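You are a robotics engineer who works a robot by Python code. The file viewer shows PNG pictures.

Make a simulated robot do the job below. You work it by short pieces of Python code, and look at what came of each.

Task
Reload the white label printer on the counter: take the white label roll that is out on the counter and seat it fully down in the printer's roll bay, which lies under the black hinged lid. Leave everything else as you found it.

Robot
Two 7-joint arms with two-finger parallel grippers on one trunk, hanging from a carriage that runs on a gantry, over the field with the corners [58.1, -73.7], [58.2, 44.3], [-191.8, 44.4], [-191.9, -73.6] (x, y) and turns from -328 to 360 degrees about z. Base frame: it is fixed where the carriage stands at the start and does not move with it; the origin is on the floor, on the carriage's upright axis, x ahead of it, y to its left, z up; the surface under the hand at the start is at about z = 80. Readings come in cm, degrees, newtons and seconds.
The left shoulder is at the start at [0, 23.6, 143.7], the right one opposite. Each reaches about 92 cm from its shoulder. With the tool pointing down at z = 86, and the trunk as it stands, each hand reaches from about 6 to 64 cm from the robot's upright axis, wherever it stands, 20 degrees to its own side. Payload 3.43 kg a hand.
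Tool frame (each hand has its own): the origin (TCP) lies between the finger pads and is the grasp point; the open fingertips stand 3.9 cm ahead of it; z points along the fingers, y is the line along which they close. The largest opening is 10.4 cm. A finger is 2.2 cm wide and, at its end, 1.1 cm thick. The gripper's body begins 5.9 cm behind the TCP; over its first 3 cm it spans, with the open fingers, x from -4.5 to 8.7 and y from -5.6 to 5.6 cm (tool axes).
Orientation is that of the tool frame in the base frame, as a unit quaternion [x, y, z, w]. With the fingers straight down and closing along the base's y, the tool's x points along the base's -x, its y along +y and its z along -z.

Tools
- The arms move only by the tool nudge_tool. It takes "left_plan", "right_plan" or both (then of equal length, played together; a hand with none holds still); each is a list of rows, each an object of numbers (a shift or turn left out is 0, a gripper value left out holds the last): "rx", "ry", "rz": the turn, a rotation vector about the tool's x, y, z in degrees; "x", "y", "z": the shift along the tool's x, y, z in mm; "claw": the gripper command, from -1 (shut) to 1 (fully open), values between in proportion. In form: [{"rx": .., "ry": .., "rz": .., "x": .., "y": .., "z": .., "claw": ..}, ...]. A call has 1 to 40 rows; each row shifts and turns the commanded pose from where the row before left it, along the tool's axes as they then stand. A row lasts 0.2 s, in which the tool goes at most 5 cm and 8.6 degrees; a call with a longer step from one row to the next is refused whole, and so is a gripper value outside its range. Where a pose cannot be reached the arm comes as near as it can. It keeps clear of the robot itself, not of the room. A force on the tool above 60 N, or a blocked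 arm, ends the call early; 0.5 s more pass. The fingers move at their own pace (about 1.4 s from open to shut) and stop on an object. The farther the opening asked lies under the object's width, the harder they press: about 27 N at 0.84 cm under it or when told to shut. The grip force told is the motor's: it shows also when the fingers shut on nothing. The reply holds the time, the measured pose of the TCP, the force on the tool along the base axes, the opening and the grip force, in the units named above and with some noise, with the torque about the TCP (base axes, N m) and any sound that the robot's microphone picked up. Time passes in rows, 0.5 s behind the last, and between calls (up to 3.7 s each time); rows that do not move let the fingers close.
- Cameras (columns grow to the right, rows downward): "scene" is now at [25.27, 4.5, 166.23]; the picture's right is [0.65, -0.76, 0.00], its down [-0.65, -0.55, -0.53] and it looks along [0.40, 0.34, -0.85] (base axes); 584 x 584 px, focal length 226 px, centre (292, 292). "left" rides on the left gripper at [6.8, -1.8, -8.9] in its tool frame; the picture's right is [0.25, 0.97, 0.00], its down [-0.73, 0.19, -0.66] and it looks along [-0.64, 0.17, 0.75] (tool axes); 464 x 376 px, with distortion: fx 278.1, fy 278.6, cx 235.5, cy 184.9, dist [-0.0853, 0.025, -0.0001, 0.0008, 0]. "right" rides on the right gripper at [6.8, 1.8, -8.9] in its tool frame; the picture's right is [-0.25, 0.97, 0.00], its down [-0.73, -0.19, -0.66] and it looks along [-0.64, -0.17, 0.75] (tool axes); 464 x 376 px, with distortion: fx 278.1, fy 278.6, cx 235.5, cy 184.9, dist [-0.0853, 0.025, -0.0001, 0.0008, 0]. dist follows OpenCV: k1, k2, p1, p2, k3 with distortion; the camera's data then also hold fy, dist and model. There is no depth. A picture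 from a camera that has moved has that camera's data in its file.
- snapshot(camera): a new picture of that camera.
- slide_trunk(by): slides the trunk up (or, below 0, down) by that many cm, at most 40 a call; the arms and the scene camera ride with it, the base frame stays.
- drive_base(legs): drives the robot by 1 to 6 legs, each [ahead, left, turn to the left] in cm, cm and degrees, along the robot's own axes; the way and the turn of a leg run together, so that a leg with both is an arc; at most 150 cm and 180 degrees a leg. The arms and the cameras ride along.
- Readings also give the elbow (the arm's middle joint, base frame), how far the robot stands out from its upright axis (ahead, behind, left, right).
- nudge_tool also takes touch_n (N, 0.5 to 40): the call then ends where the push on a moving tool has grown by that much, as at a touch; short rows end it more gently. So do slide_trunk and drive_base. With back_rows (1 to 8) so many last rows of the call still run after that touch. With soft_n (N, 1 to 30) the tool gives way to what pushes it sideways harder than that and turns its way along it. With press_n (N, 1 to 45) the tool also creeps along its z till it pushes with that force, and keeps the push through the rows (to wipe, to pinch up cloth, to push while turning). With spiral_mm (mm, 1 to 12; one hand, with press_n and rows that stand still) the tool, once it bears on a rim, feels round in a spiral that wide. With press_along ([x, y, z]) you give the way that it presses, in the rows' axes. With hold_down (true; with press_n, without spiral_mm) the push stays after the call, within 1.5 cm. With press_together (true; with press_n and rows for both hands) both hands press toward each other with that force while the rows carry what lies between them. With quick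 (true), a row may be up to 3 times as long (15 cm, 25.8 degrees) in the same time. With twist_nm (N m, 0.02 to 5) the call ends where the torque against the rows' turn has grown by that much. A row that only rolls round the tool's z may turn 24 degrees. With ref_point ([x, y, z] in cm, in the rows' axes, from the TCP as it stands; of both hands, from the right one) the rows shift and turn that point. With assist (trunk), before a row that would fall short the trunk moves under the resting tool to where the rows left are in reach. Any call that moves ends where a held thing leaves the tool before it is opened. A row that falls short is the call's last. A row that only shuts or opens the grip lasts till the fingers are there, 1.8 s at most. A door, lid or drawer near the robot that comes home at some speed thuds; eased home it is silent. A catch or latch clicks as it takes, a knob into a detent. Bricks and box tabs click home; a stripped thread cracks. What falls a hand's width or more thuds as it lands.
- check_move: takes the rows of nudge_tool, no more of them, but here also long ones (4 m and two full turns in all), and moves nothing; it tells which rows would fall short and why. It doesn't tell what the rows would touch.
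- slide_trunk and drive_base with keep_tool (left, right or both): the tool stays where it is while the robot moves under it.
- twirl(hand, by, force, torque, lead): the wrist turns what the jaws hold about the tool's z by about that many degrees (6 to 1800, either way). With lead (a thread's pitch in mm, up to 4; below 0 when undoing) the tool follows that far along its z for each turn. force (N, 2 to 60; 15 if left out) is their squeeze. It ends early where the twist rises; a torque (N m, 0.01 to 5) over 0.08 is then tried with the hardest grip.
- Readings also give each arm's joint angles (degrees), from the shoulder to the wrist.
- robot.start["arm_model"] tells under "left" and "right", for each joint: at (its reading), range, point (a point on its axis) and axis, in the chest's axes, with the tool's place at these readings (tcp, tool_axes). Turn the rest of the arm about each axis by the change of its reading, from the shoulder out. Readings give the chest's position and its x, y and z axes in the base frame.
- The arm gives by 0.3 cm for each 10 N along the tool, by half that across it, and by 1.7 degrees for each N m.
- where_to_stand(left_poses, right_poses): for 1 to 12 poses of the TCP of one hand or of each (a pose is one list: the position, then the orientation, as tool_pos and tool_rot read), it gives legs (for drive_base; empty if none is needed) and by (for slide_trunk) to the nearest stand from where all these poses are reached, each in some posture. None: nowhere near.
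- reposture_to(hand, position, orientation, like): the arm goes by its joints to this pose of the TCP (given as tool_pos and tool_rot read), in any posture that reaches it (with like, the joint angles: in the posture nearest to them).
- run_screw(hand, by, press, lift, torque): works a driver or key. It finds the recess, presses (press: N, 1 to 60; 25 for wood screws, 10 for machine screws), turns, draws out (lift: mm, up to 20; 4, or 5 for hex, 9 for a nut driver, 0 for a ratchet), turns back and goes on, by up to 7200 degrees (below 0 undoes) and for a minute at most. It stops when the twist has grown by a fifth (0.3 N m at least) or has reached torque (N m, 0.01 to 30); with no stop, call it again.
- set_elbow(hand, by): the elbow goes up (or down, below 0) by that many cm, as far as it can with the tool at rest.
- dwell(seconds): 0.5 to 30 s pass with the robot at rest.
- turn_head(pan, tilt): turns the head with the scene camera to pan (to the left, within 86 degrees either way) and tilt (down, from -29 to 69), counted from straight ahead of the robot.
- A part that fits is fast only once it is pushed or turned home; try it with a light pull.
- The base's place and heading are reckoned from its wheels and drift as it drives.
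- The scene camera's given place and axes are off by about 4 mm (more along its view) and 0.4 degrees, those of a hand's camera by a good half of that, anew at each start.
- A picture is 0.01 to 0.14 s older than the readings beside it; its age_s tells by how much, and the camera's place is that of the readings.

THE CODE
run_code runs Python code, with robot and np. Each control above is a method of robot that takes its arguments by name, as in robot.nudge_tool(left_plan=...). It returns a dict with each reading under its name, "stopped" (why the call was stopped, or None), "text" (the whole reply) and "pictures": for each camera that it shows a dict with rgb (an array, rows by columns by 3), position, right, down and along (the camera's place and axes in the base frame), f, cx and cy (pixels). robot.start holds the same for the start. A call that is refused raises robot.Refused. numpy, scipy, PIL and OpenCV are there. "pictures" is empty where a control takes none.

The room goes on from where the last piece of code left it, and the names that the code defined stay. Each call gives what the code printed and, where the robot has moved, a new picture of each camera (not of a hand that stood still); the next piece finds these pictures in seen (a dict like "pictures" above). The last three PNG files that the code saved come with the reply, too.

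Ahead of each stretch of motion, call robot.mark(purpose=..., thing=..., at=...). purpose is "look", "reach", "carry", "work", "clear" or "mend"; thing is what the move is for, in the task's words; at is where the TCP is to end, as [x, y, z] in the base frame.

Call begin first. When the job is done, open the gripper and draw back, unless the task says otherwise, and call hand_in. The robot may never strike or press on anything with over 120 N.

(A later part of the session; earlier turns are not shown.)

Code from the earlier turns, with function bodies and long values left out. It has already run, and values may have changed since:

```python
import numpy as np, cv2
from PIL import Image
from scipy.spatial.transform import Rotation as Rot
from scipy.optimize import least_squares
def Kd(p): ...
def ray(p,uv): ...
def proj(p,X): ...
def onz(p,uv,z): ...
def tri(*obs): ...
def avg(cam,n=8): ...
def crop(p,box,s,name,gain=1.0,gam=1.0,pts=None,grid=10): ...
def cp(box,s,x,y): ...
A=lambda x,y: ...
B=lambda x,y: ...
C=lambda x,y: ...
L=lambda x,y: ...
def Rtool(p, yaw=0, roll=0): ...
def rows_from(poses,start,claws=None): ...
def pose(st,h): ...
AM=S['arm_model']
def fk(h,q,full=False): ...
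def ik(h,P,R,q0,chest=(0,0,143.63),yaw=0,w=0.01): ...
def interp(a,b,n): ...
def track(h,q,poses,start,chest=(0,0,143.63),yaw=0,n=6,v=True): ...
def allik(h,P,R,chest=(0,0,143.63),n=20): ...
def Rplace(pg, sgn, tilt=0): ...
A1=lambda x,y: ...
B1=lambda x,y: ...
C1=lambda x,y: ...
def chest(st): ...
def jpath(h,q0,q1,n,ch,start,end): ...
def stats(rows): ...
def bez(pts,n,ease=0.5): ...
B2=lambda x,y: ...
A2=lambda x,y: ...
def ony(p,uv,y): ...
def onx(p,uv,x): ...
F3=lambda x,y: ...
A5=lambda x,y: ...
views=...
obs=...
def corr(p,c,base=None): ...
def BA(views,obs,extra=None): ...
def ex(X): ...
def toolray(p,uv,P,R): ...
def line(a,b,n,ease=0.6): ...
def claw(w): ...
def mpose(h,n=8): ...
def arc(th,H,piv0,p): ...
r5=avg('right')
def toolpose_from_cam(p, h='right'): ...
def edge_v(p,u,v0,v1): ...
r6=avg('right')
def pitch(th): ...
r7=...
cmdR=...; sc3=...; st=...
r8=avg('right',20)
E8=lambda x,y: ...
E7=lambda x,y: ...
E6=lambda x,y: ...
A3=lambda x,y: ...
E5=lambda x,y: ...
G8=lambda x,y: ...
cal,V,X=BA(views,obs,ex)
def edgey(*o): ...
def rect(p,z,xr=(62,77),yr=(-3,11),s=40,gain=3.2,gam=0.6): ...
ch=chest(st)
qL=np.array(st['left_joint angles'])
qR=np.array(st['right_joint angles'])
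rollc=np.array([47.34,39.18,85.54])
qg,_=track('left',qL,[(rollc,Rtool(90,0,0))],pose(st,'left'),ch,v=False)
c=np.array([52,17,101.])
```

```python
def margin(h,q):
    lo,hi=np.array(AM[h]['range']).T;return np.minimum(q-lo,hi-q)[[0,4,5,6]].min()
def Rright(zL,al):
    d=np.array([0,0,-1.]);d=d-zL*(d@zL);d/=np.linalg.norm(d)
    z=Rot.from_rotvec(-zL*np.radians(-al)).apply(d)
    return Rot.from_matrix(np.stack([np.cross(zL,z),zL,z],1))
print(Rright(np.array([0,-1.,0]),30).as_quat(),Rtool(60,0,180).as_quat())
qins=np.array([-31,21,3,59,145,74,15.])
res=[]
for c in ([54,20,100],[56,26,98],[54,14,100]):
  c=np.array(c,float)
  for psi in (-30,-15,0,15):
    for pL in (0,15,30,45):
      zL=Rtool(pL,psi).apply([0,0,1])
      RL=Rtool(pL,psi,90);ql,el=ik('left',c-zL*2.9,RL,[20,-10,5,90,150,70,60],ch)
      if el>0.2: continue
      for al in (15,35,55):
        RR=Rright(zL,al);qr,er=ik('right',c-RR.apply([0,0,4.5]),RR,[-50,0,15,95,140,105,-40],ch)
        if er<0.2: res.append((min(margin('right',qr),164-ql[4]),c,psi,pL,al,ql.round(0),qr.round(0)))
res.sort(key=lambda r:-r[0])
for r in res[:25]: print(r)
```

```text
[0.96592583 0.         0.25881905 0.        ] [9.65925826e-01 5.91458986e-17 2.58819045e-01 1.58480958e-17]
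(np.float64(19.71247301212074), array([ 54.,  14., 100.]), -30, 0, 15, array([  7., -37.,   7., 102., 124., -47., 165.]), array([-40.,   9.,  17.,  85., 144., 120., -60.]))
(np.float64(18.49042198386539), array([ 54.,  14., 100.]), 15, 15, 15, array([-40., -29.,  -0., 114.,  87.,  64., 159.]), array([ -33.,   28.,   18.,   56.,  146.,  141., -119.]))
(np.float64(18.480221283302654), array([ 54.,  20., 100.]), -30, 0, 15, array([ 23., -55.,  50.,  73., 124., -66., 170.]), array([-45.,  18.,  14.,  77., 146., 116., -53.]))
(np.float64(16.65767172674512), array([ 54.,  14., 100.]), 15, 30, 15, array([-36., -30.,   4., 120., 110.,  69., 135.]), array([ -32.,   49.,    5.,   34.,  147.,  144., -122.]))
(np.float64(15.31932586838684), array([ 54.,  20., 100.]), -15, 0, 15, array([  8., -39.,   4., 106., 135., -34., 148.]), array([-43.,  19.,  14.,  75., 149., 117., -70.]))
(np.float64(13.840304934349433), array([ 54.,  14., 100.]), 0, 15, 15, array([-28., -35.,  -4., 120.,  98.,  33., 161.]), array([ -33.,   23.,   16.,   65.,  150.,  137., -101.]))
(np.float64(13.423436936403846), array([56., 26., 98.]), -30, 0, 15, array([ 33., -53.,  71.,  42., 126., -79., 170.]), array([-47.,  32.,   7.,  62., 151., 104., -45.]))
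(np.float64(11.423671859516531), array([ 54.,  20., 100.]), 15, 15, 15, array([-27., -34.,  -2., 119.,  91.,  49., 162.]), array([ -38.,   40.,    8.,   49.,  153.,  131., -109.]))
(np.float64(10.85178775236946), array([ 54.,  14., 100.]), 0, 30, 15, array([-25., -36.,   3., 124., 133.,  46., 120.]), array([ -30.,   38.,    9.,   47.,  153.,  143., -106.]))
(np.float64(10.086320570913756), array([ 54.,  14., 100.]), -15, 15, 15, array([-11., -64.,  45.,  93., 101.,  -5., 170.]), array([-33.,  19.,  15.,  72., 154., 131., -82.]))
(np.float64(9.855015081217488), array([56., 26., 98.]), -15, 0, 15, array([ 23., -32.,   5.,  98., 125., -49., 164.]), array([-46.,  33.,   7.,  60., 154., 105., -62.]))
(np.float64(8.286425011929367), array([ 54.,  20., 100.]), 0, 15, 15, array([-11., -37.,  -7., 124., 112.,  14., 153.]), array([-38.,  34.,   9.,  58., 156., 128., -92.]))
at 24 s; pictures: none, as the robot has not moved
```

```python
c=np.array([53,17,101.])
for psi in (-45,-55):
  zL=Rtool(0,psi).apply([0,0,1])
  for al in (20,):
    RR=Rright(zL,al);qr,er=ik('right',c-RR.apply([0,0,4.5]),RR,[-50,0,15,95,140,105,-40],ch);print('R',psi,qr.round(0),round(er,2))
  for roll,q7 in ((180,100),(200,80),(160,120),(0,-80),(20,-100),(-20,-60)):
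    RL=Rtool(0,psi,roll);ql,el=ik('left',c-zL*2.9,RL,[25,-25,10,90,120,-85,q7],ch)
    fa=np.degrees(np.arccos(min(1,abs(RL.apply([0,1,0])@RR.apply([0,0,1])))))
    out=[]
    for yawg in (-90,-60,-30,0,25):
        qg,_=ik('left',rollc+[0,0,8],Rtool(90,yawg,0),[24,-6,5,95,140,120,115+yawg],ch)
        Rs=[Rot.from_matrix(fk('left',qg+(ql-qg)*s)[1]) for s in np.linspace(0,1,21)]
        out.append(int(sum(np.degrees((a.inv()*b).magnitude()) for a,b in zip(Rs,Rs[1:]))))
    print(psi,roll,ql.round(0),round(el,2),'fa',round(fa),out)
```

```text
R -45 [-45.   8.  15.  89. 143. 113. -37.] 0.0
-45 180 [ 24. -32.  14.  95. 119. -83.  99.] 0.0 fa 70 [175, 184, 196, 213, 228]
-45 200 [ 24. -32.  14.  95. 119. -83.  79.] 0.0 fa 90 [180, 192, 207, 225, 242]
-45 160 [ 24. -32.  14.  95. 119. -83. 119.] 0.0 fa 50 [172, 177, 187, 202, 216]
-45 0 [ 24. -32.  14.  95. 119. -83. -81.] 0.0 fa 70 [276, 300, 325, 350, 372]
-45 20 [  24.  -32.   14.   95.  119.  -83. -101.] 0.0 fa 90 [291, 316, 342, 368, 390]
-45 -20 [ 24. -32.  14.  95. 119. -83. -61.] 0.0 fa 50 [260, 283, 308, 333, 355]
R -55 [-47.   8.  15.  89. 139. 114. -26.] 0.0
-55 180 [ 27. -24.  12.  91. 122. -98. 108.] 0.0 fa 70 [186, 194, 205, 220, 235]
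-55 200 [ 27. -24.  12.  91. 122. -98.  88.] 0.0 fa 90 [191, 201, 215, 231, 247]
-55 160 [ 27. -24.  12.  91. 122. -98. 128.] 0.0 fa 50 [184, 188, 197, 210, 223]
-55 0 [ 27. -24.  12.  91. 122. -98. -72.] 0.0 fa 70 [280, 303, 327, 352, 374]
-55 20 [ 27. -24.  12.  91. 122. -98. -92.] 0.0 fa 90 [295, 319, 344, 369, 391]
-55 -20 [ 27. -24.  12.  91. 122. -98. -52.] 0.0 fa 50 [265, 287, 311, 335, 356]
at 24 s; pictures: none, as the robot has not moved
```

```python
import time
Rcur=pose(st,'right')[1];Rins=Rtool(68,0,180)
def dang(a,b): return np.degrees((a.inv()*b).magnitude())
res=[];t0=time.time()
for c in ([52,20,101],):
  c=np.array(c,float)
  for pL,psi in [(90,0),(75,0),(75,-45),(75,45),(60,0),(60,20),(60,45),(45,20),(45,45)]:
    zL=Rtool(pL,psi).apply([0,0,1])
    ql,el=ik('left',c-zL*2.9,Rtool(pL,psi,-psi+-30),[10,-10,5,95,140,100,90],ch)
    if el>0.2 or ql[4]>158: print('left no',pL,psi,ql.round(0));continue
    for yaw in (-10,10,30,50,70,90,110):
        d=np.array([np.cos(np.radians(yaw)),np.sin(np.radians(yaw)),0]);z=d-np.array([0,0,1])*(d@zL)/zL[2];z/=np.linalg.norm(z)
        RR=Rot.from_matrix(np.stack([np.cross(zL,z),zL,z],1));goalp=(c-z*4.5,RR)
        qr,er=track('right',qR,[goalp],pose(st,'right'),ch,n=6,v=False)
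        print(pL,psi,yaw,ql.round(0),qr.round(0),round(er,1),round(dang(Rcur,RR)),round(dang(RR,Rins)))
print(time.time()-t0)
```

```text
90 0 -10 [ -5. -10.  20. 105. 114. 155. 149.] [-74.  23.  -7.  58.  57. 101. 164.] 0.0 105 113
90 0 10 [ -5. -10.  20. 105. 114. 155. 149.] [-71.   9. -13.  85.  65.  72. 170.] 0.5 97 104
90 0 30 [ -5. -10.  20. 105. 114. 155. 149.] [-62.  -3. -13. 102.  82.  38. 170.] 3.0 92 96
90 0 50 [ -5. -10.  20. 105. 114. 155. 149.] [-46.  -1. -24. 105. 161. -12. 114.] 4.5 90 91
90 0 70 [ -5. -10.  20. 105. 114. 155. 149.] [-33.   5. -24.  98. 119. -44. 170.] 11.9 92 90
90 0 90 [ -5. -10.  20. 105. 114. 155. 149.] [-27.  21. -24.  74. 128. -75. 170.] 16.0 97 92
90 0 110 [ -5. -10.  20. 105. 114. 155. 149.] [ -15.   59.  -13.   21.  162.  162. -106.] 23.9 104 97
75 0 -10 [ -6.  -4. -12. 133. 133. 128. 170.] [-74.  31. -13.  47.  40. 110. 170.] 2.4 112 122
75 0 10 [ -6.  -4. -12. 133. 133. 128. 170.] [-72.  12. -13.  76.  49.  83. 170.] 4.6 102 111
75 0 30 [ -6.  -4. -12. 133. 133. 128. 170.] [-66.  -1. -13.  97.  64.  48. 170.] 7.5 95 102
75 0 50 [ -6.  -4. -12. 133. 133. 128. 170.] [-43.  -4. -13.  92. 162. -29. 110.] 4.3 91 95
75 0 70 [ -6.  -4. -12. 133. 133. 128. 170.] [-32.   6. -24.  94. 127. -49. 152.] 10.8 90 91
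75 0 90 [ -6.  -4. -12. 133. 133. 128. 170.] [-25.  18. -24.  82. 120. -77. 170.] 15.9 92 90
75 0 110 [ -6.  -4. -12. 133. 133. 128. 170.] [-18.  43. -13.  57. 162. 162. -98.] 22.5 98 93
75 -45 -10 [  1. -18.  19. 113. 143. 131.  75.] [-73.  35. -12.  38.  41. 110. 166.] 0.0 102 113
75 -45 10 [  1. -18.  19. 113. 143. 131.  75.] [-70.  10. -10.  73.  50.  76. 170.] 0.0 92 101
75 -45 30 [  1. -18.  19. 113. 143. 131.  75.] [-62.  -2. -13.  96.  65.  41. 170.] 2.3 84 91
75 -45 50 [  1. -18.  19. 113. 143. 131.  75.] [-46.  -1. -24. 106. 155. -10. 104.] 3.6 80 83
75 -45 70 [  1. -18.  19. 113. 143. 131.  75.] [-33.   4. -24. 103. 104. -43. 170.] 11.5 80 80
75 -45 90 [  1. -18.  19. 113. 143. 131.  75.] [-26.  18. -24.  84. 113. -71. 170.] 18.9 84 80
75 -45 110 [  1. -18.  19. 113. 143. 131.  75.] [-19.  36. -13.  74. 162. 162. -78.] 19.7 92 85
left no 75 45 [ 19.  -0. -13. 138. 106. 162. 170.]
left no 60 0 [  0. -12. -13. 140. 148. 109. 170.]
left no 60 20 [ -8.   4. -13. 138.  96. 162. 170.]
left no 60 45 [ 13.   1. -13. 143.  99. 162. 170.]
left no 45 20 [ 23. -20.  -8. 145. 162. 109. 170.]
left no 45 45 [  3.   3. -10. 145.  87. 162. 170.]
14.232835531234741
at 24 s; pictures: none, as the robot has not moved
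```

```python
startL=(np.array([58.2,50.02,105.45]),Rtool(90,0,0))
Rgl=Rtool(90,-30,0);preL=(np.array([47.34,39.18,93.0]),Rgl)
pos=bez([startL[0],[48.5,40.3,101],preL[0]],10);rot=line(startL,preL,10)
rows=rows_from([(p,r) for p,(_,r) in zip(pos,rot)],startL,[claw(9.4)]*10);print(stats(rows))
c_=robot.check_move(left_plan=rows)['text'];print(c_)
if 'every row is in reach' in c_:
    robot.mark(purpose="reach",thing="white label roll",at=[float(v) for v in preL[0]])
    st=robot.nudge_tool(left_plan=rows);print(st['text']);cmdL=preL
    l2=avg('left');l2c=corr(l2,cal['l'])
    t=np.linspace(0,2*np.pi,24);ring=np.c_[rollc[0]+3.45*np.cos(t),rollc[1]+3.45*np.sin(t),np.full(24,rollc[2])]
    crop(l2c,(90,0,370,220),4,'a.png',1.2,0.8,pts=np.r_[ring,[rollc]])
```

```text
(10, np.float64(26.79377518745628), np.float64(3.8640000000000025))
every row is in reach
clock: 26.3
left_tool_pos: [47.45, 39.21, 92.83]
left_tool_rot: [0.261, 0.965, 0.0, -0.002]
left_force: [0.9, -0.6, 0.9]
left_wrist_torque: [-0.03, -0.01, 0.01]
left_grip_width: 9.39
left_grasp_force: 0.1
left_joint angles: [24.0, -9.6, 7.8, 101.8, 136.3, 124.6, 82.2]
left_elbow: [13.18, 23.81, 111.23]
right_tool_pos: [70.56, 1.15, 115.52]
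right_tool_rot: [0.939, 0.004, 0.344, -0.001]
right_force: [-0.3, 0.3, 0.0]
right_wrist_torque: [0.0, 0.0, 0.03]
right_grip_width: 6.78
right_grasp_force: 0.1
right_joint angles: [-29.3, 14.8, 18.3, 86.5, 130.7, 100.6, -6.2]
right_elbow: [26.28, -15.65, 116.54]
left joints allow a turn about the tool's z of: [250.0, -90.0]
trunk travel left (down, up): [-45.0, 19.0]
robot x, y, heading: [12.59, -0.16, -0.4]
stands out: [61.0, 10.1, 45.3, 33.2]
chest position: [12.53, 0.05, 143.67]
chest axes: [[1.0, -0.0016, 0.0001], [0.0016, 1.0, 0.0001], [-0.0001, -0.0001, 1.0]]
head pan, tilt: [40.5, 58.2]
at 26 s; pictures: scene, left, a.png
```

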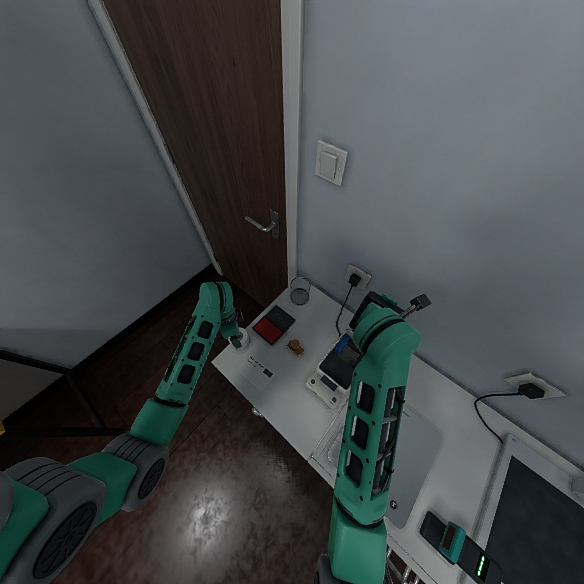

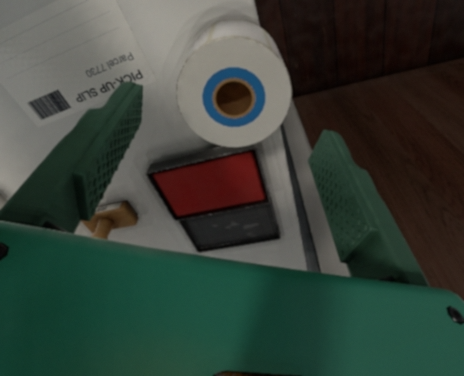

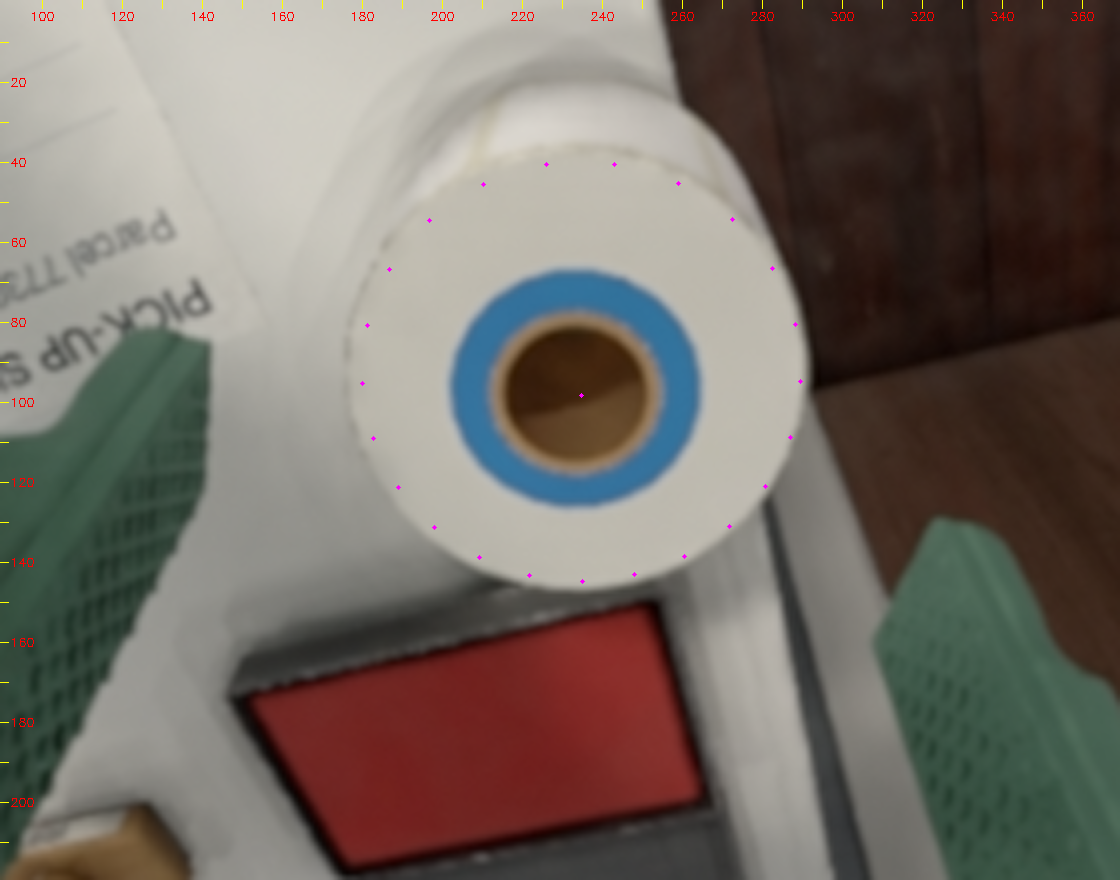

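```python
E2=lambda x,y:cp((90,0),4,x,y)
views['l2']=(l2,'l',1)
obs['roll']['l2']=E2(576,395)
obs['redFR']['l2']=E2(247,700);obs['redBR']['l2']=E2(347,870)
obs['bar']['l2']=(49.5,104.3)
import io,contextlib
buf=io.StringIO()
with contextlib.redirect_stdout(buf): cal,V,X=BA(views,obs,ex)
print('\n'.join(l for l in buf.getvalue().splitlines() if l.startswith(('{','roll','red','bar','deck','blk','blu','cFL'))))
rollc=X['roll']
pts=np.array([onz(V['l2'],E2(*u),rollc[2]) for u in [(346,360),(580,143),(810,370),(580,590),(420,520),(740,530),(730,205),(410,205)]])
s=least_squares(lambda x:np.linalg.norm(pts[:,:2]-x[:2],axis=1)-x[2],[47,39,3.6]);print(s.x,s.fun.round(2))
o,r=ray(V['l2'],E2(575,78))
f=lambda t:np.linalg.norm((o+r*t)[:2]-s.x[:2])-s.x[2]
from scipy.optimize import brentq
print('foot',o+r*brentq(f,10,25))
P,R=toolpose_from_cam(l2,'left');print(P,R.inv().apply(rollc-P))
for uv,y in [(E2(210,345),-4.7),(E2(935,518),4.7)]:
    o,r=toolray(corr(l2,cal['l']),uv,P,R);print((o+r*(y-o[1])/r[1]).round(2),(o+r*(1.1-o[0])/r[0]).round(2))
```

```text
{'s': array([ 0.04,  0.06, -0.15, -0.39,  0.02, -0.29]), 'r': array([-0.16, -0.21,  0.45,  0.02, -0.07, -0.01]), 'l': array([ 0.14, -0.11, -0.44,  0.1 , -0.09, -0.01])} [-0.09 -0.01 -0.02] 29.30780015772268
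roll [47.3  39.23 85.55] {'sc0': [-0.0, -0.0], 'l0': [-0.1, -0.0], 'sc1': [0.1, 0.1], 'l2': [0.1, 0.0]}
redFR [54.27 28.85 81.2 ] {'sc0': [-0.1, -0.7], 'l0': [-0.1, -0.2], 'sc1': [-0.1, -0.4], 'r2': [0.2, -0.3], 'l2': [-0.5, -0.5]}
redBR [60.59 28.85 81.2 ] {'sc0': [0.1, -0.3], 'l0': [0.0, -0.6], 'sc1': [0.2, -0.0], 'r2': [-0.1, -0.5], 'l1': [-0.2, -0.6], 'l2': [0.5, -0.1]}
bar [45.63 22.75 79.72] {'sc0': [-0.1, 0.1], 'sc1': [0.0, -0.0], 'r2': [0.1, 0.5], 'l2': [0.3, 0.4]}
cFL [34.55 41.74 79.72] {'sc0': [0.1, -0.2], 'sc1': [-0.1, 0.1]}
deckL [64.84  9.26 87.8 ] {'r6': [-0.3, -0.0], 'r7': [0.3, -0.0], 'r8': [-0.0, 0.1]}
deckR [64.95 -1.62 87.87] {'r7': [-0.5, 0.2], 'r8': [0.5, -0.2]}
blkB [74.52  0.75 86.73] {'r7': [0.2, -0.1], 'r8': [-0.3, 0.1]}
blkF [65.08  0.78 85.03] {'r6': [0.3, 0.5], 'r8': [-0.4, -0.1], 'r7': [0.1, -0.3]}
bluF [65.15  6.8  85.65] {'r6': [-0.1, -0.1], 'r7': [0.1, 0.0], 'r8': [-0.0, 0.1]}
[47.27173729 39.27244752  3.61203902] [ 0.01  0.01 -0.02  0.04 -0.11  0.05 -0.08  0.08]
foot [43.77300594 40.17005812 80.55240784]
[47.44933336 39.16482435 92.97189121] [ 0.12575403 -0.009125    7.42406603]
[ 1.45 -4.7   3.26] [ 1.1  -4.88  4.03]
[1.17 4.7  3.97] [1.1  4.77 4.12]
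at 26 s; pictures: none, as the robot has not moved
```

```python
g=(cmdL[0]+np.array([-0.12,0.07,-7.4]),Rgl)
path=line(cmdL,g,6)
rows=rows_from(path,cmdL,[claw(9.0)]*3+[claw(8.6)]*3)+[dict(claw=claw(6.45))]
robot.mark(purpose="reach",thing="white label roll",at=[float(v) for v in g[0]])
st=robot.nudge_tool(left_plan=rows);print(st['text']);cmdL=g
l3=avg('left');crop(l3,(90,40,390,300),4,'a.png',1.2,0.8)
```

```text
clock: 29.2
left_tool_pos: [47.39, 39.22, 85.36]
left_tool_rot: [0.259, 0.966, 0.002, -0.001]
left_force: [-0.6, 0.3, -0.4]
left_wrist_torque: [0.0, 0.0, -0.01]
left_grip_width: 7.2
left_grasp_force: 20.7
left_joint angles: [24.2, -6.8, 2.4, 93.5, 145.2, 108.1, 91.1]
left_elbow: [13.05, 23.95, 111.03]
right_tool_pos: [70.55, 1.14, 115.51]
right_tool_rot: [0.939, 0.003, 0.343, 0.0]
right_force: [-0.6, -0.6, -0.7]
right_wrist_torque: [-0.02, 0.02, -0.04]
right_grip_width: 6.78
right_grasp_force: 0.1
right_joint angles: [-29.3, 14.8, 18.2, 86.5, 130.7, 100.6, -6.2]
right_elbow: [26.28, -15.65, 116.54]
left joints allow a turn about the tool's z of: [260.0, -80.0]
trunk travel left (down, up): [-45.0, 19.0]
robot x, y, heading: [12.59, -0.16, -0.4]
stands out: [61.0, 9.6, 45.4, 33.2]
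chest position: [12.52, 0.05, 143.67]
chest axes: [[1.0, -0.0016, 0.0], [0.0016, 1.0, 0.0], [0.0, 0.0, 1.0]]
head pan, tilt: [40.5, 58.2]
at 29 s; pictures: scene, left, a.png
```

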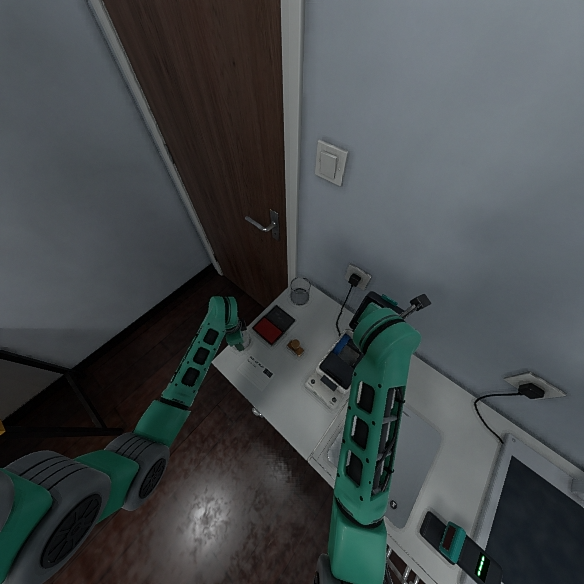

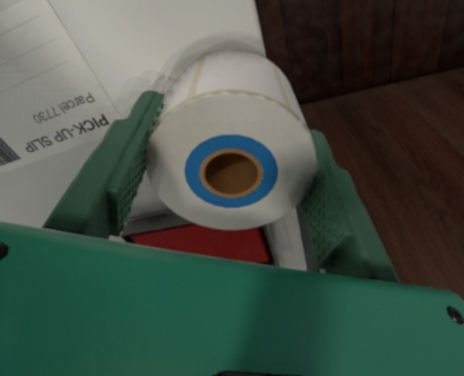

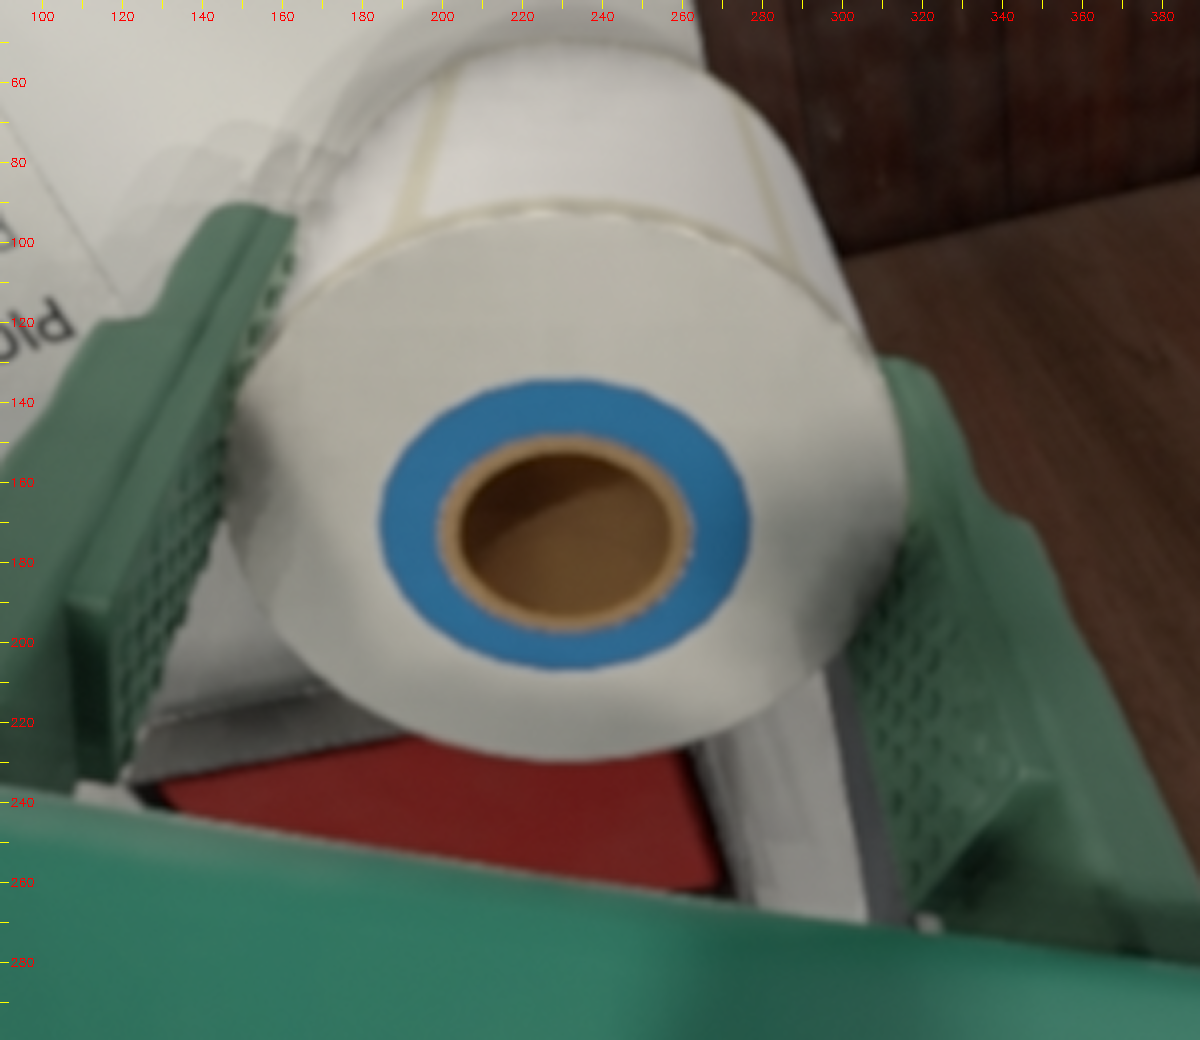

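```python
P,R=toolpose_from_cam(l3,'left');l3c=corr(l3,cal['l'])
E3=lambda x,y:cp((90,40),4,x,y)
rim=[E3(*u) for u in [(228,470),(560,208),(906,480),(565,761),(300,655),(820,660),(800,285),(330,280)]]
def fitcirc(p,rim,P,R,rad=3.6):
    rs=[toolray(p,uv,P,R) for uv in rim]
    def f(x): return [np.linalg.norm((o+r*(x[2]-o[2])/r[2])[:2]-x[:2])-rad for o,r in rs]
    s=least_squares(f,[0,0,0]);return s.x.round(2),s.fun.round(2)
print(P,fitcirc(l3c,rim,P,R))
qL=np.array(st['left_joint angles']);ch=chest(st)
c=np.array([53,17,101.]);psi=-45
RL=Rtool(0,psi,180);zL=RL.apply([0,0,1]);hoL=(c-zL*2.8,RL)
lift=(cmdL[0]+[0,-0.5,7],Rgl)
qa,_=track('left',qL,[lift],cmdL,ch)
qb,e=ik('left',*hoL,[24,-22,0,100,119,-83,99],ch);print(qb.round(0),e)
path=jpath('left',qa,qb,32,ch,lift,hoL)
for P_,R_ in path[::2]: print(P_.round(1),R_.apply([0,0,1]).round(2),(P_+R_.apply([8,-1.8,-9])).round(1))
rows=rows_from(line(cmdL,lift,4)+path,cmdL);print(stats(rows))
print(robot.check_move(left_plan=rows)['text'])
```

```text
[47.23434916 39.42959629 85.54148446] (array([-0.05, -0.08,  0.08]), array([-0.06,  0.02,  0.  ,  0.08, -0.  , -0.08,  0.02,  0.02]))
[47.2 38.8 92.6] [ 24. -11.  10. 101. 137. 124.  83.] 0.0
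[ 24. -25.  -1. 103. 118. -83. 100.] 3.923649838681512e-05
[47.4 39.8 92.4] [ 0.01  0.05 -1.  ] [ 39.5  42.  101.4]
[47.8 42.2 92.1] [ 0.05  0.17 -0.98] [ 39.8  43.8 101.1]
[48.6 45.  92.2] [ 0.11  0.31 -0.94] [ 40.3  45.9 101. ]
[49.8 47.8 92.8] [ 0.2   0.45 -0.87] [ 41.1  48.1 101.3]
[51.5 50.1 94.2] [ 0.3   0.57 -0.76] [ 42.3  49.9 102.2]
[53.5 51.5 96.1] [ 0.43  0.65 -0.63] [ 43.8  51.2 103.6]
[55.7 51.7 98.5] [ 0.57  0.67 -0.47] [ 45.5  51.7 105.2]
[ 57.8  50.5 100.9] [ 0.71  0.63 -0.31] [ 47.3  51.  107.1]
[ 59.6  47.9 103. ] [ 0.84  0.53 -0.16] [ 49.   49.4 108.8]
[ 60.7  44.  104.6] [ 0.93  0.37 -0.04] [ 50.2  46.7 110.2]
[ 61.   39.4 105.5] [0.98 0.17 0.04] [ 50.9  43.4 111.1]
[ 60.3  34.6 105.6] [ 1.   -0.04  0.09] [ 51.   39.7 111.4]
[ 58.8  29.9 105. ] [ 0.96 -0.24  0.1 ] [ 50.4  36.  111.3]
[ 56.7  25.7 104. ] [ 0.9  -0.42  0.08] [ 49.3  32.6 110.8]
[ 54.3  22.4 102.7] [ 0.82 -0.56  0.05] [ 48.   29.7 110.1]
[ 52.   19.9 101.5] [ 0.74 -0.67  0.02] [ 46.6  27.5 109.3]
(36, np.float64(24.910096340242305), np.float64(7.6360356367586055))
every row is in reach
at 29 s; pictures: scene
```

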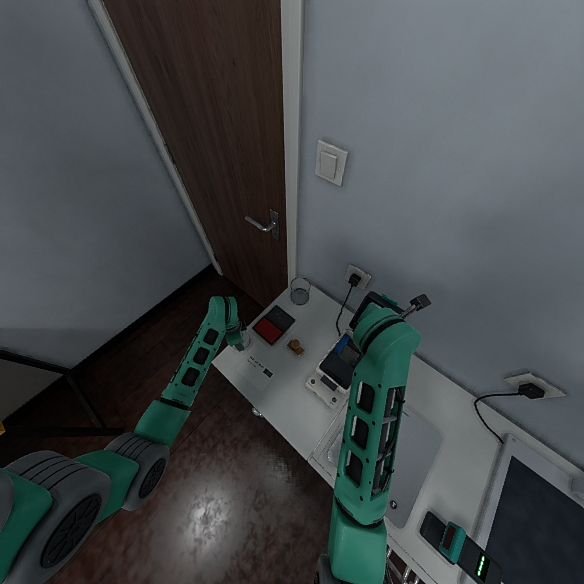

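```python
def wristpath(h,q0,wr,pos,ch):
    lo,hi=np.array(AM[h]['range']).T;q=np.array(q0,float);out=[];qs=[]
    for w,Pd in zip(wr,pos):
        qp=q[:4].copy()
        s=least_squares(lambda a:np.r_[fk(h,np.r_[a,w])[0]+ch-Pd,0.002*(a-qp)],qp,bounds=(lo[:4]+1,hi[:4]-1))
        q=np.r_[s.x,w];out.append((np.array(Pd),Rot.from_matrix(fk(h,q)[1])));qs.append(q)
    return out,np.array(qs)
n=30
pos=bez([lift[0]-[0,0,2],[49,38,99],[57,31,103],hoL[0]],n)
lift2=(lift[0]-[0,0,2],Rgl);qa,_=track('left',qL,[lift2],cmdL,ch)
wr=bez([qa[4:],[152,qa[5]*2/3+qb[5]/3,88],[140,qa[5]/3+qb[5]*2/3,95],qb[4:]],n)
path,qs=wristpath('left',qa,wr,pos,ch)
# blend the small end errors of the model into the path
e0=(Rot.from_matrix(fk('left',qa)[1]).inv()*Rgl).as_rotvec();e1=(path[-1][1].inv()*RL).as_rotvec();print(np.degrees(e0),np.degrees(e1))
path=[(p,r*Rot.from_rotvec(e0*(1-u)+e1*u)) for (p,r),u in zip(path,np.arange(1,n+1)/n)]
for (P_,R_),q in list(zip(path,qs))[::2]: print(P_.round(1),R_.apply([0,0,1]).round(2),(P_+R_.apply([8,-1.8,-9])).round(1),q.round(0))
up=[(cmdL[0]+(lift2[0]-cmdL[0])*u,Rgl) for u in (0.15,0.45,0.75,1)]
pathL=up+path
rowsL=rows_from(pathL,cmdL);print(stats(rowsL),sum(np.linalg.norm([r['rx'],r['ry'],r['rz']]) for r in rowsL))
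print(robot.check_move(left_plan=rowsL)['text'])
```

```text
[47.2 38.8 90.6] [ 24. -10.   8.  99. 140. 119.  86.] 0.0
[ 5.49256995e-04  1.58202193e-04 -6.38431136e-06] [0.00023617 0.04968096 0.1312432 ]
[47.3 38.7 91.1] [ 0.04  0.04 -1.  ] [39.3 41.1 99.9] [ 23. -13.   8. 102. 140. 115.  86.]
[47.6 38.5 92.2] [ 0.14  0.14 -0.98] [ 39.1  41.  100.5] [ 20. -17.   9. 107. 142. 106.  86.]
[48.1 38.2 93.4] [ 0.26  0.23 -0.94] [ 39.1  40.8 101.2] [ 18. -23.   9. 111. 143.  95.  87.]
[48.7 37.7 94.8] [ 0.39  0.31 -0.86] [ 39.3  40.6 102. ] [ 15. -28.   9. 115. 144.  82.  88.]
[49.5 36.9 96.2] [ 0.53  0.37 -0.76] [ 39.8  40.2 102.8] [ 12. -32.   8. 118. 145.  67.  88.]
[50.4 35.9 97.5] [ 0.67  0.38 -0.64] [ 40.6  39.8 103.6] [ 10. -36.   7. 119. 144.  51.  89.]
[51.2 34.6 98.7] [ 0.79  0.36 -0.49] [ 41.4  39.1 104.4] [  9. -38.   6. 119. 143.  35.  91.]
[52.  33.1 99.7] [ 0.89  0.29 -0.35] [ 42.3  38.2 105. ] [  9. -39.   4. 117. 142.  18.  92.]
[ 52.7  31.3 100.5] [ 0.96  0.19 -0.2 ] [ 43.2  37.1 105.6] [ 10. -38.   3. 115. 139.   1.  93.]
[ 53.1  29.3 101. ] [ 0.99  0.06 -0.08] [ 44.1  35.7 106.2] [ 13. -37.   2. 111. 136. -15.  95.]
[ 53.2  27.3 101.4] [ 1.   -0.09  0.01] [ 44.8  34.2 106.7] [ 16. -35.   1. 108. 133. -31.  96.]
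[ 53.   25.1 101.5] [ 0.97 -0.25  0.06] [ 45.3  32.6 107.3] [ 19. -33.   1. 106. 129. -45.  97.]
[ 52.6  23.1 101.5] [ 0.91 -0.41  0.08] [ 45.6  30.8 107.8] [ 22. -31.   1. 103. 126. -58.  98.]
[ 52.   21.2 101.3] [ 0.83 -0.55  0.06] [ 45.9  29.  108.3] [ 24. -29.   2. 102. 122. -70.  99.]
[ 51.3  19.6 101.1] [ 0.75 -0.66  0.02] [ 45.9  27.4 108.8] [ 24. -27.   2. 102. 120. -79. 100.]
(34, np.float64(15.074813431681335), np.float64(7.221058579626464)) 191.4487282072078
every row is in reach
at 29 s; pictures: scene
```

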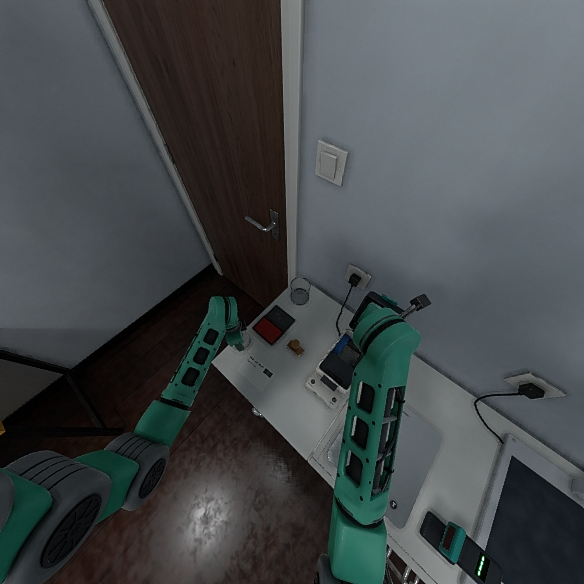

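```python
RR=Rtool(70,45,180);print(RR.apply([0,1,0]),zL)
preR=(c-RR.apply([0,0,12.0]),RR);print(preR[0])
pathR=[cmdR]*14+line(cmdR,preR,20)
rowsR=rows_from(pathR,cmdR,[None]*14+[claw(8.0)]*20);print(stats(rowsR))
c_=robot.check_move(left_plan=rowsL,right_plan=rowsR)['text'];print(c_)
if 'every row is in reach' in c_:
    robot.mark(purpose="carry",thing="white label roll",at=[float(v) for v in hoL[0]])
    st=robot.nudge_tool(left_plan=rowsL,right_plan=rowsR);print(st['text']);cmdL=hoL;cmdR=preR
    print(hoL[0],hoL[1].as_quat(),preR[0],preR[1].as_quat())
```

```text
[ 7.07106781e-01 -7.07106781e-01  4.16333634e-17] [ 7.07106781e-01 -7.07106781e-01  8.32667268e-17]
[ 50.09786285  14.09786285 112.27631145]
(34, np.float64(15.689753791007831), np.float64(3.179755729784034))
every row is in reach
clock: 36.5
left_tool_pos: [50.99, 19.02, 100.76]
left_tool_rot: [0.654, -0.271, 0.652, 0.272]
left_force: [-1.0, 0.1, -1.6]
left_wrist_torque: [0.02, 0.01, -0.02]
left_grip_width: 7.2
left_grasp_force: 21.1
left_joint angles: [24.7, -25.1, 0.8, 100.4, 118.9, -83.3, 99.5]
left_elbow: [3.23, 19.48, 113.75]
right_tool_pos: [49.9, 13.87, 112.06]
right_tool_rot: [0.909, 0.379, 0.161, -0.066]
right_force: [0.2, 0.6, 1.2]
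right_wrist_torque: [-0.01, 0.01, 0.01]
right_grip_width: 8.0
right_grasp_force: 0.0
right_joint angles: [-45.1, 8.9, 12.8, 101.1, 133.9, 128.7, -46.4]
right_elbow: [20.89, -15.45, 114.84]
left joints allow a turn about the tool's z of: [270.0, -70.0]
right joints allow a turn about the tool's z of: [220.0, -130.0]
trunk travel left (down, up): [-45.0, 19.0]
robot x, y, heading: [12.59, -0.17, -0.4]
stands out: [44.0, 16.7, 40.7, 33.6]
chest position: [12.48, 0.02, 144.46]
chest axes: [[1.0, -0.0016, -0.0003], [0.0016, 1.0, -0.0002], [0.0003, 0.0002, 1.0]]
head pan, tilt: [40.5, 58.2]
[ 51.02010101  18.97989899 101.        ] [ 0.65328148 -0.27059805  0.65328148  0.27059805] [ 50.09786285  14.09786285 112.27631145] [ 0.90984373  0.37686961  0.16043    -0.06645228]
at 37 s; pictures: scene, right, left
```

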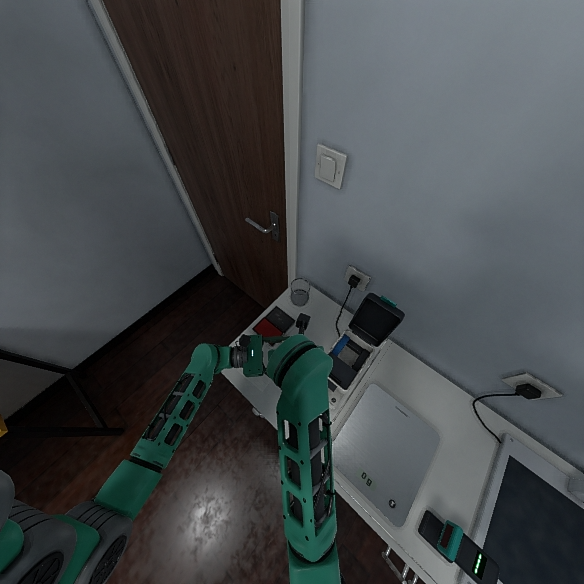

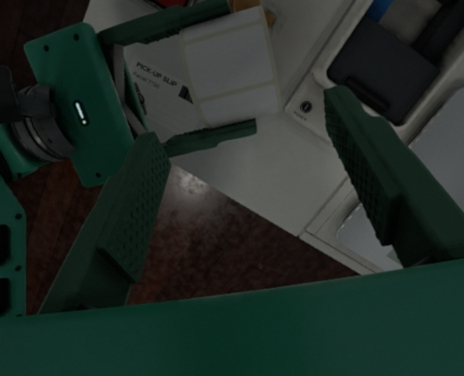

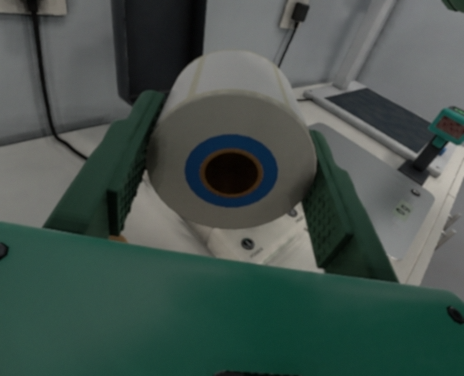

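```python
r9=avg('right',12);sc4=avg('scene',16);l4=avg('left')
r9c=corr(r9,cal['r'])
PL,RLm=toolpose_from_cam(l4,'left');PR,RRm=toolpose_from_cam(r9);print(PL,PR)
cc=PL+RLm.apply([-0.05,-0.03,2.9]);print('roll centre',cc,'in right tool',RRm.inv().apply(cc-PR),'axis',RRm.inv().apply(RLm.apply([0,0,1])))
t=np.linspace(0,2*np.pi,36)
rings=np.vstack([PL+RLm.apply(np.c_[-0.05+3.6*np.cos(t),-0.03+3.6*np.sin(t),np.full(36,z)]) for z in (0,5.8)])
crop(r9c,(140,0,320,170),6,'a.png',2,0.7,pts=rings)
crop(sc4,(305,285,415,405),9,'b.png',1.5,0.6)
```

```text
[ 50.93948399  19.03724786 100.96825645] [ 49.88704894  13.91351388 112.02586898]
roll centre [ 53.01193299  17.00860977 100.91364299] in right tool [ 2.95630436e-01 -2.49574804e-03  1.19473295e+01] axis [-0.00265303  0.99998987  0.00363737]
at 37 s; pictures: a.png, b.png
```

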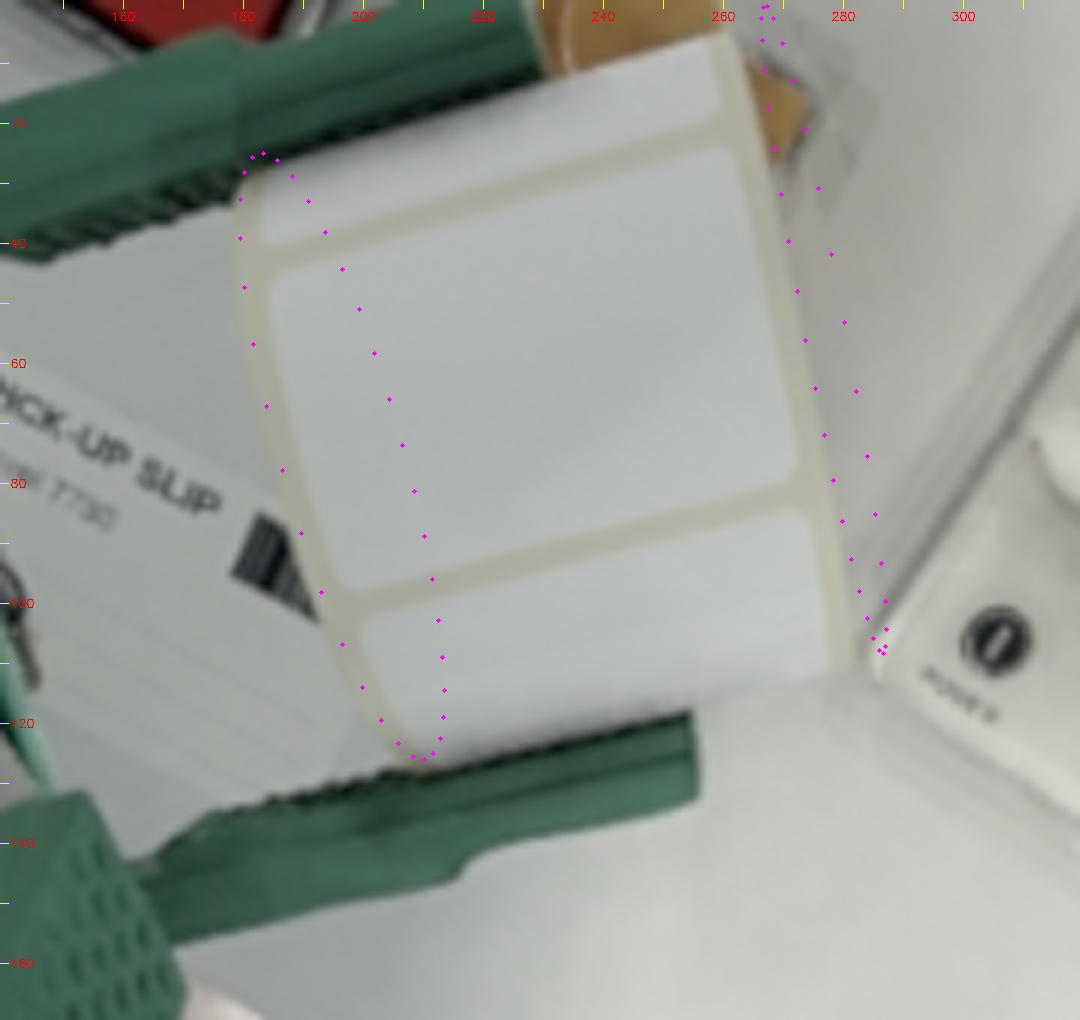

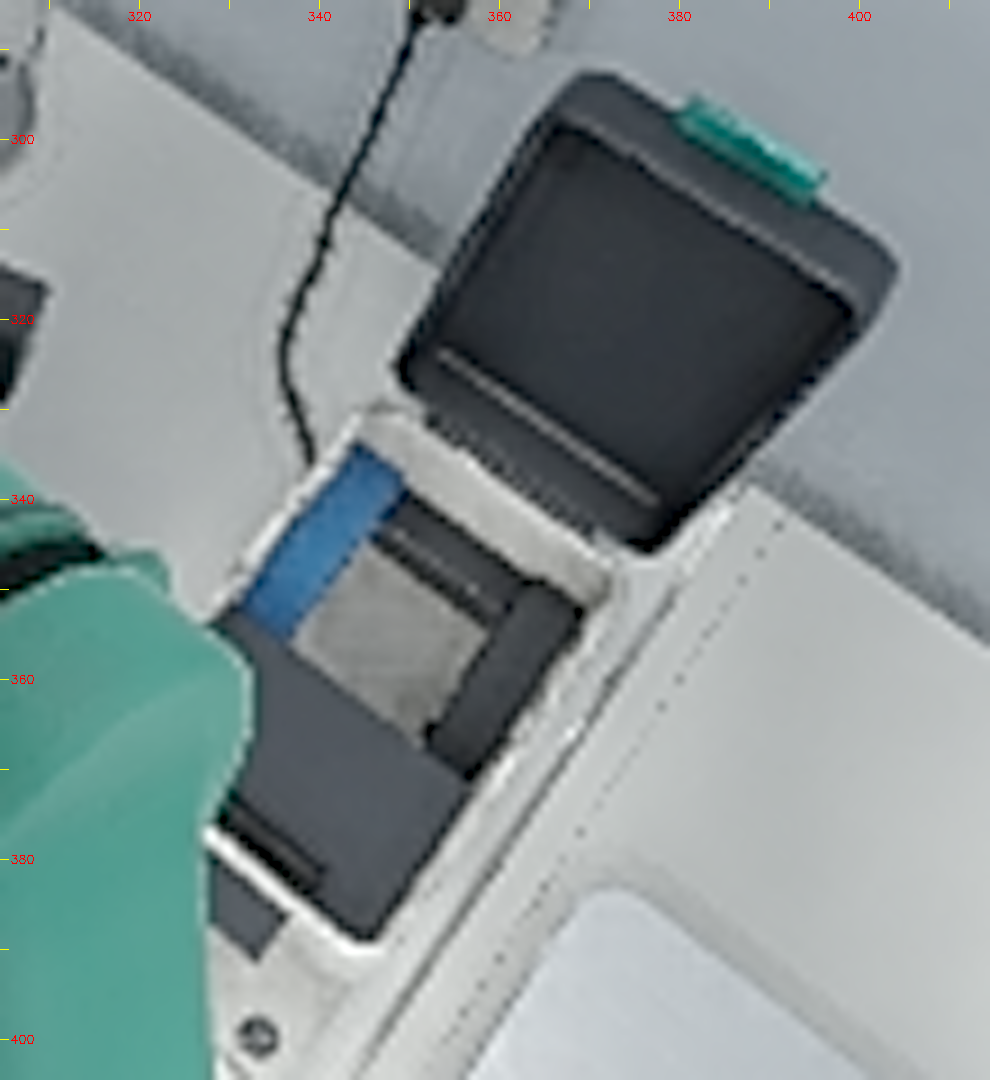

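```python
E9=lambda x,y:cp((140,0),6,x,y);A4=lambda x,y:cp((305,285),9,x,y)
Lp=[E9(*u) for u in [(236,240),(256,400),(296,540),(350,672)]];Rp=[E9(*u) for u in [(745,60),(792,240),(832,440),(854,610)]]
Sp=[E9(*u) for u in [(400,125),(650,52),(560,741),(800,681)]]
def fitroll(p,P,R,Lp,Rp,Sp,x0):
    def near(o,r,x):
        a=r[[0,2]];b=o[[0,2]]-x[:2];A_=a@a;B_=a@b;D=B_*B_-A_*(b@b-3.6**2);t=(-B_-np.sqrt(max(D,0)))/A_;return o[1]+r[1]*t
    def f(x):
        out=[]
        for uv in Sp:
            o,r=toolray(p,uv,P,R);a=r[[0,2]]/np.linalg.norm(r[[0,2]]);b=x[:2]-o[[0,2]];out.append(abs(a[0]*b[1]-a[1]*b[0])-3.6)
        for uv in Lp: out.append(near(*toolray(p,uv,P,R),x)-x[2])
        for uv in Rp: out.append(near(*toolray(p,uv,P,R),x)-x[3])
        return out
    s=least_squares(f,x0);return s.x.round(2),s.fun.round(2)
print(fitroll(r9c,PR,RRm,Lp,Rp,Sp,[0,12,-2.9,2.9]))
V['sc4']=corr(sc4,cal['s']);V['r9']=r9c
print('block top front',edgey(('r7',E7(540,295)),('r8',E8(520,355)),('sc4',A4(440,562))))
print('block rear',onx(V['sc4'],A4(465,525),74.8),'block foot',onz(V['sc4'],A4(430,582),80.8))
print('guide rear',onx(V['sc4'],A4(555,592),74.8),onx(V['sc4'],A4(380,457),74.8),'rim',onx(V['sc4'],A4(500,478),74.8))
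print(proj(r9c,X['power']),E9(996,641))
```

```text
(array([ 0.16, 11.91, -2.96,  2.56]), array([-0.  , -0.  ,  0.03, -0.03, -0.01, -0.03,  0.  ,  0.04, -0.04,
        0.01,  0.03, -0.01]))
block top front [72.78 84.33]
block rear [74.8   4.02 84.48] block foot [73.30488549  3.78205098 80.8       ]
guide rear [74.8  -0.33 84.46] [74.8   8.36 84.9 ] rim [74.8   4.02 90.13]
[[305.28803128 106.7931728 ]] (305.58333333333337, 106.41666666666667)
at 37 s; pictures: none, as the robot has not moved
```

```python
g=(cmdR[0]+cmdR[1].apply([0.16,-0.2,7.06]),cmdR[1])
rows=rows_from(line(cmdR,g,7),cmdR,[claw(7.6)]*4+[claw(7.0)]*3)+[dict(claw=claw(4.6))]
c_=robot.check_move(right_plan=rows)['text'];print(c_)
if 'every row is in reach' in c_:
    robot.mark(purpose="reach",thing="white label roll (hand-over, by its flat faces)",at=[float(v) for v in g[0]])
    st=robot.nudge_tool(right_plan=rows);print(st['text']);cmdR=g
    r10=avg('right');l5=avg('left');crop(r10,(120,0,360,220),4,'a.png',2,0.7);crop(l5,(110,0,370,260),4,'b.png',1.5,0.7)
```

```text
every row is in reach
clock: 39.5
left_tool_pos: [50.85, 19.01, 100.96]
left_tool_rot: [0.655, -0.27, 0.651, 0.272]
left_force: [2.1, -2.5, -1.3]
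left_wrist_torque: [0.08, 0.05, 0.02]
left_grip_width: 7.2
left_grasp_force: 20.9
left_joint angles: [24.5, -25.8, 1.2, 101.9, 118.3, -82.9, 100.6]
left_elbow: [3.01, 19.36, 113.04]
right_tool_pos: [51.67, 15.98, 105.59]
right_tool_rot: [0.909, 0.379, 0.161, -0.067]
right_force: [-1.4, 1.8, -0.7]
right_wrist_torque: [0.07, 0.05, -0.01]
right_grip_width: 5.61
right_grasp_force: 25.9
right_joint angles: [-45.3, 12.2, 7.4, 94.1, 142.0, 114.8, -38.1]
right_elbow: [21.2, -14.86, 113.94]
right joints allow a turn about the tool's z of: [210.0, -130.0]
trunk travel left (down, up): [-45.0, 19.0]
robot x, y, heading: [12.59, -0.16, -0.4]
stands out: [45.0, 16.8, 40.7, 33.6]
chest position: [12.51, 0.0, 143.86]
chest axes: [[1.0, -0.0016, -0.0001], [0.0016, 1.0, 0.0], [0.0001, 0.0, 1.0]]
head pan, tilt: [40.5, 58.2]
at 40 s; pictures: scene, right, a.png, b.png
```

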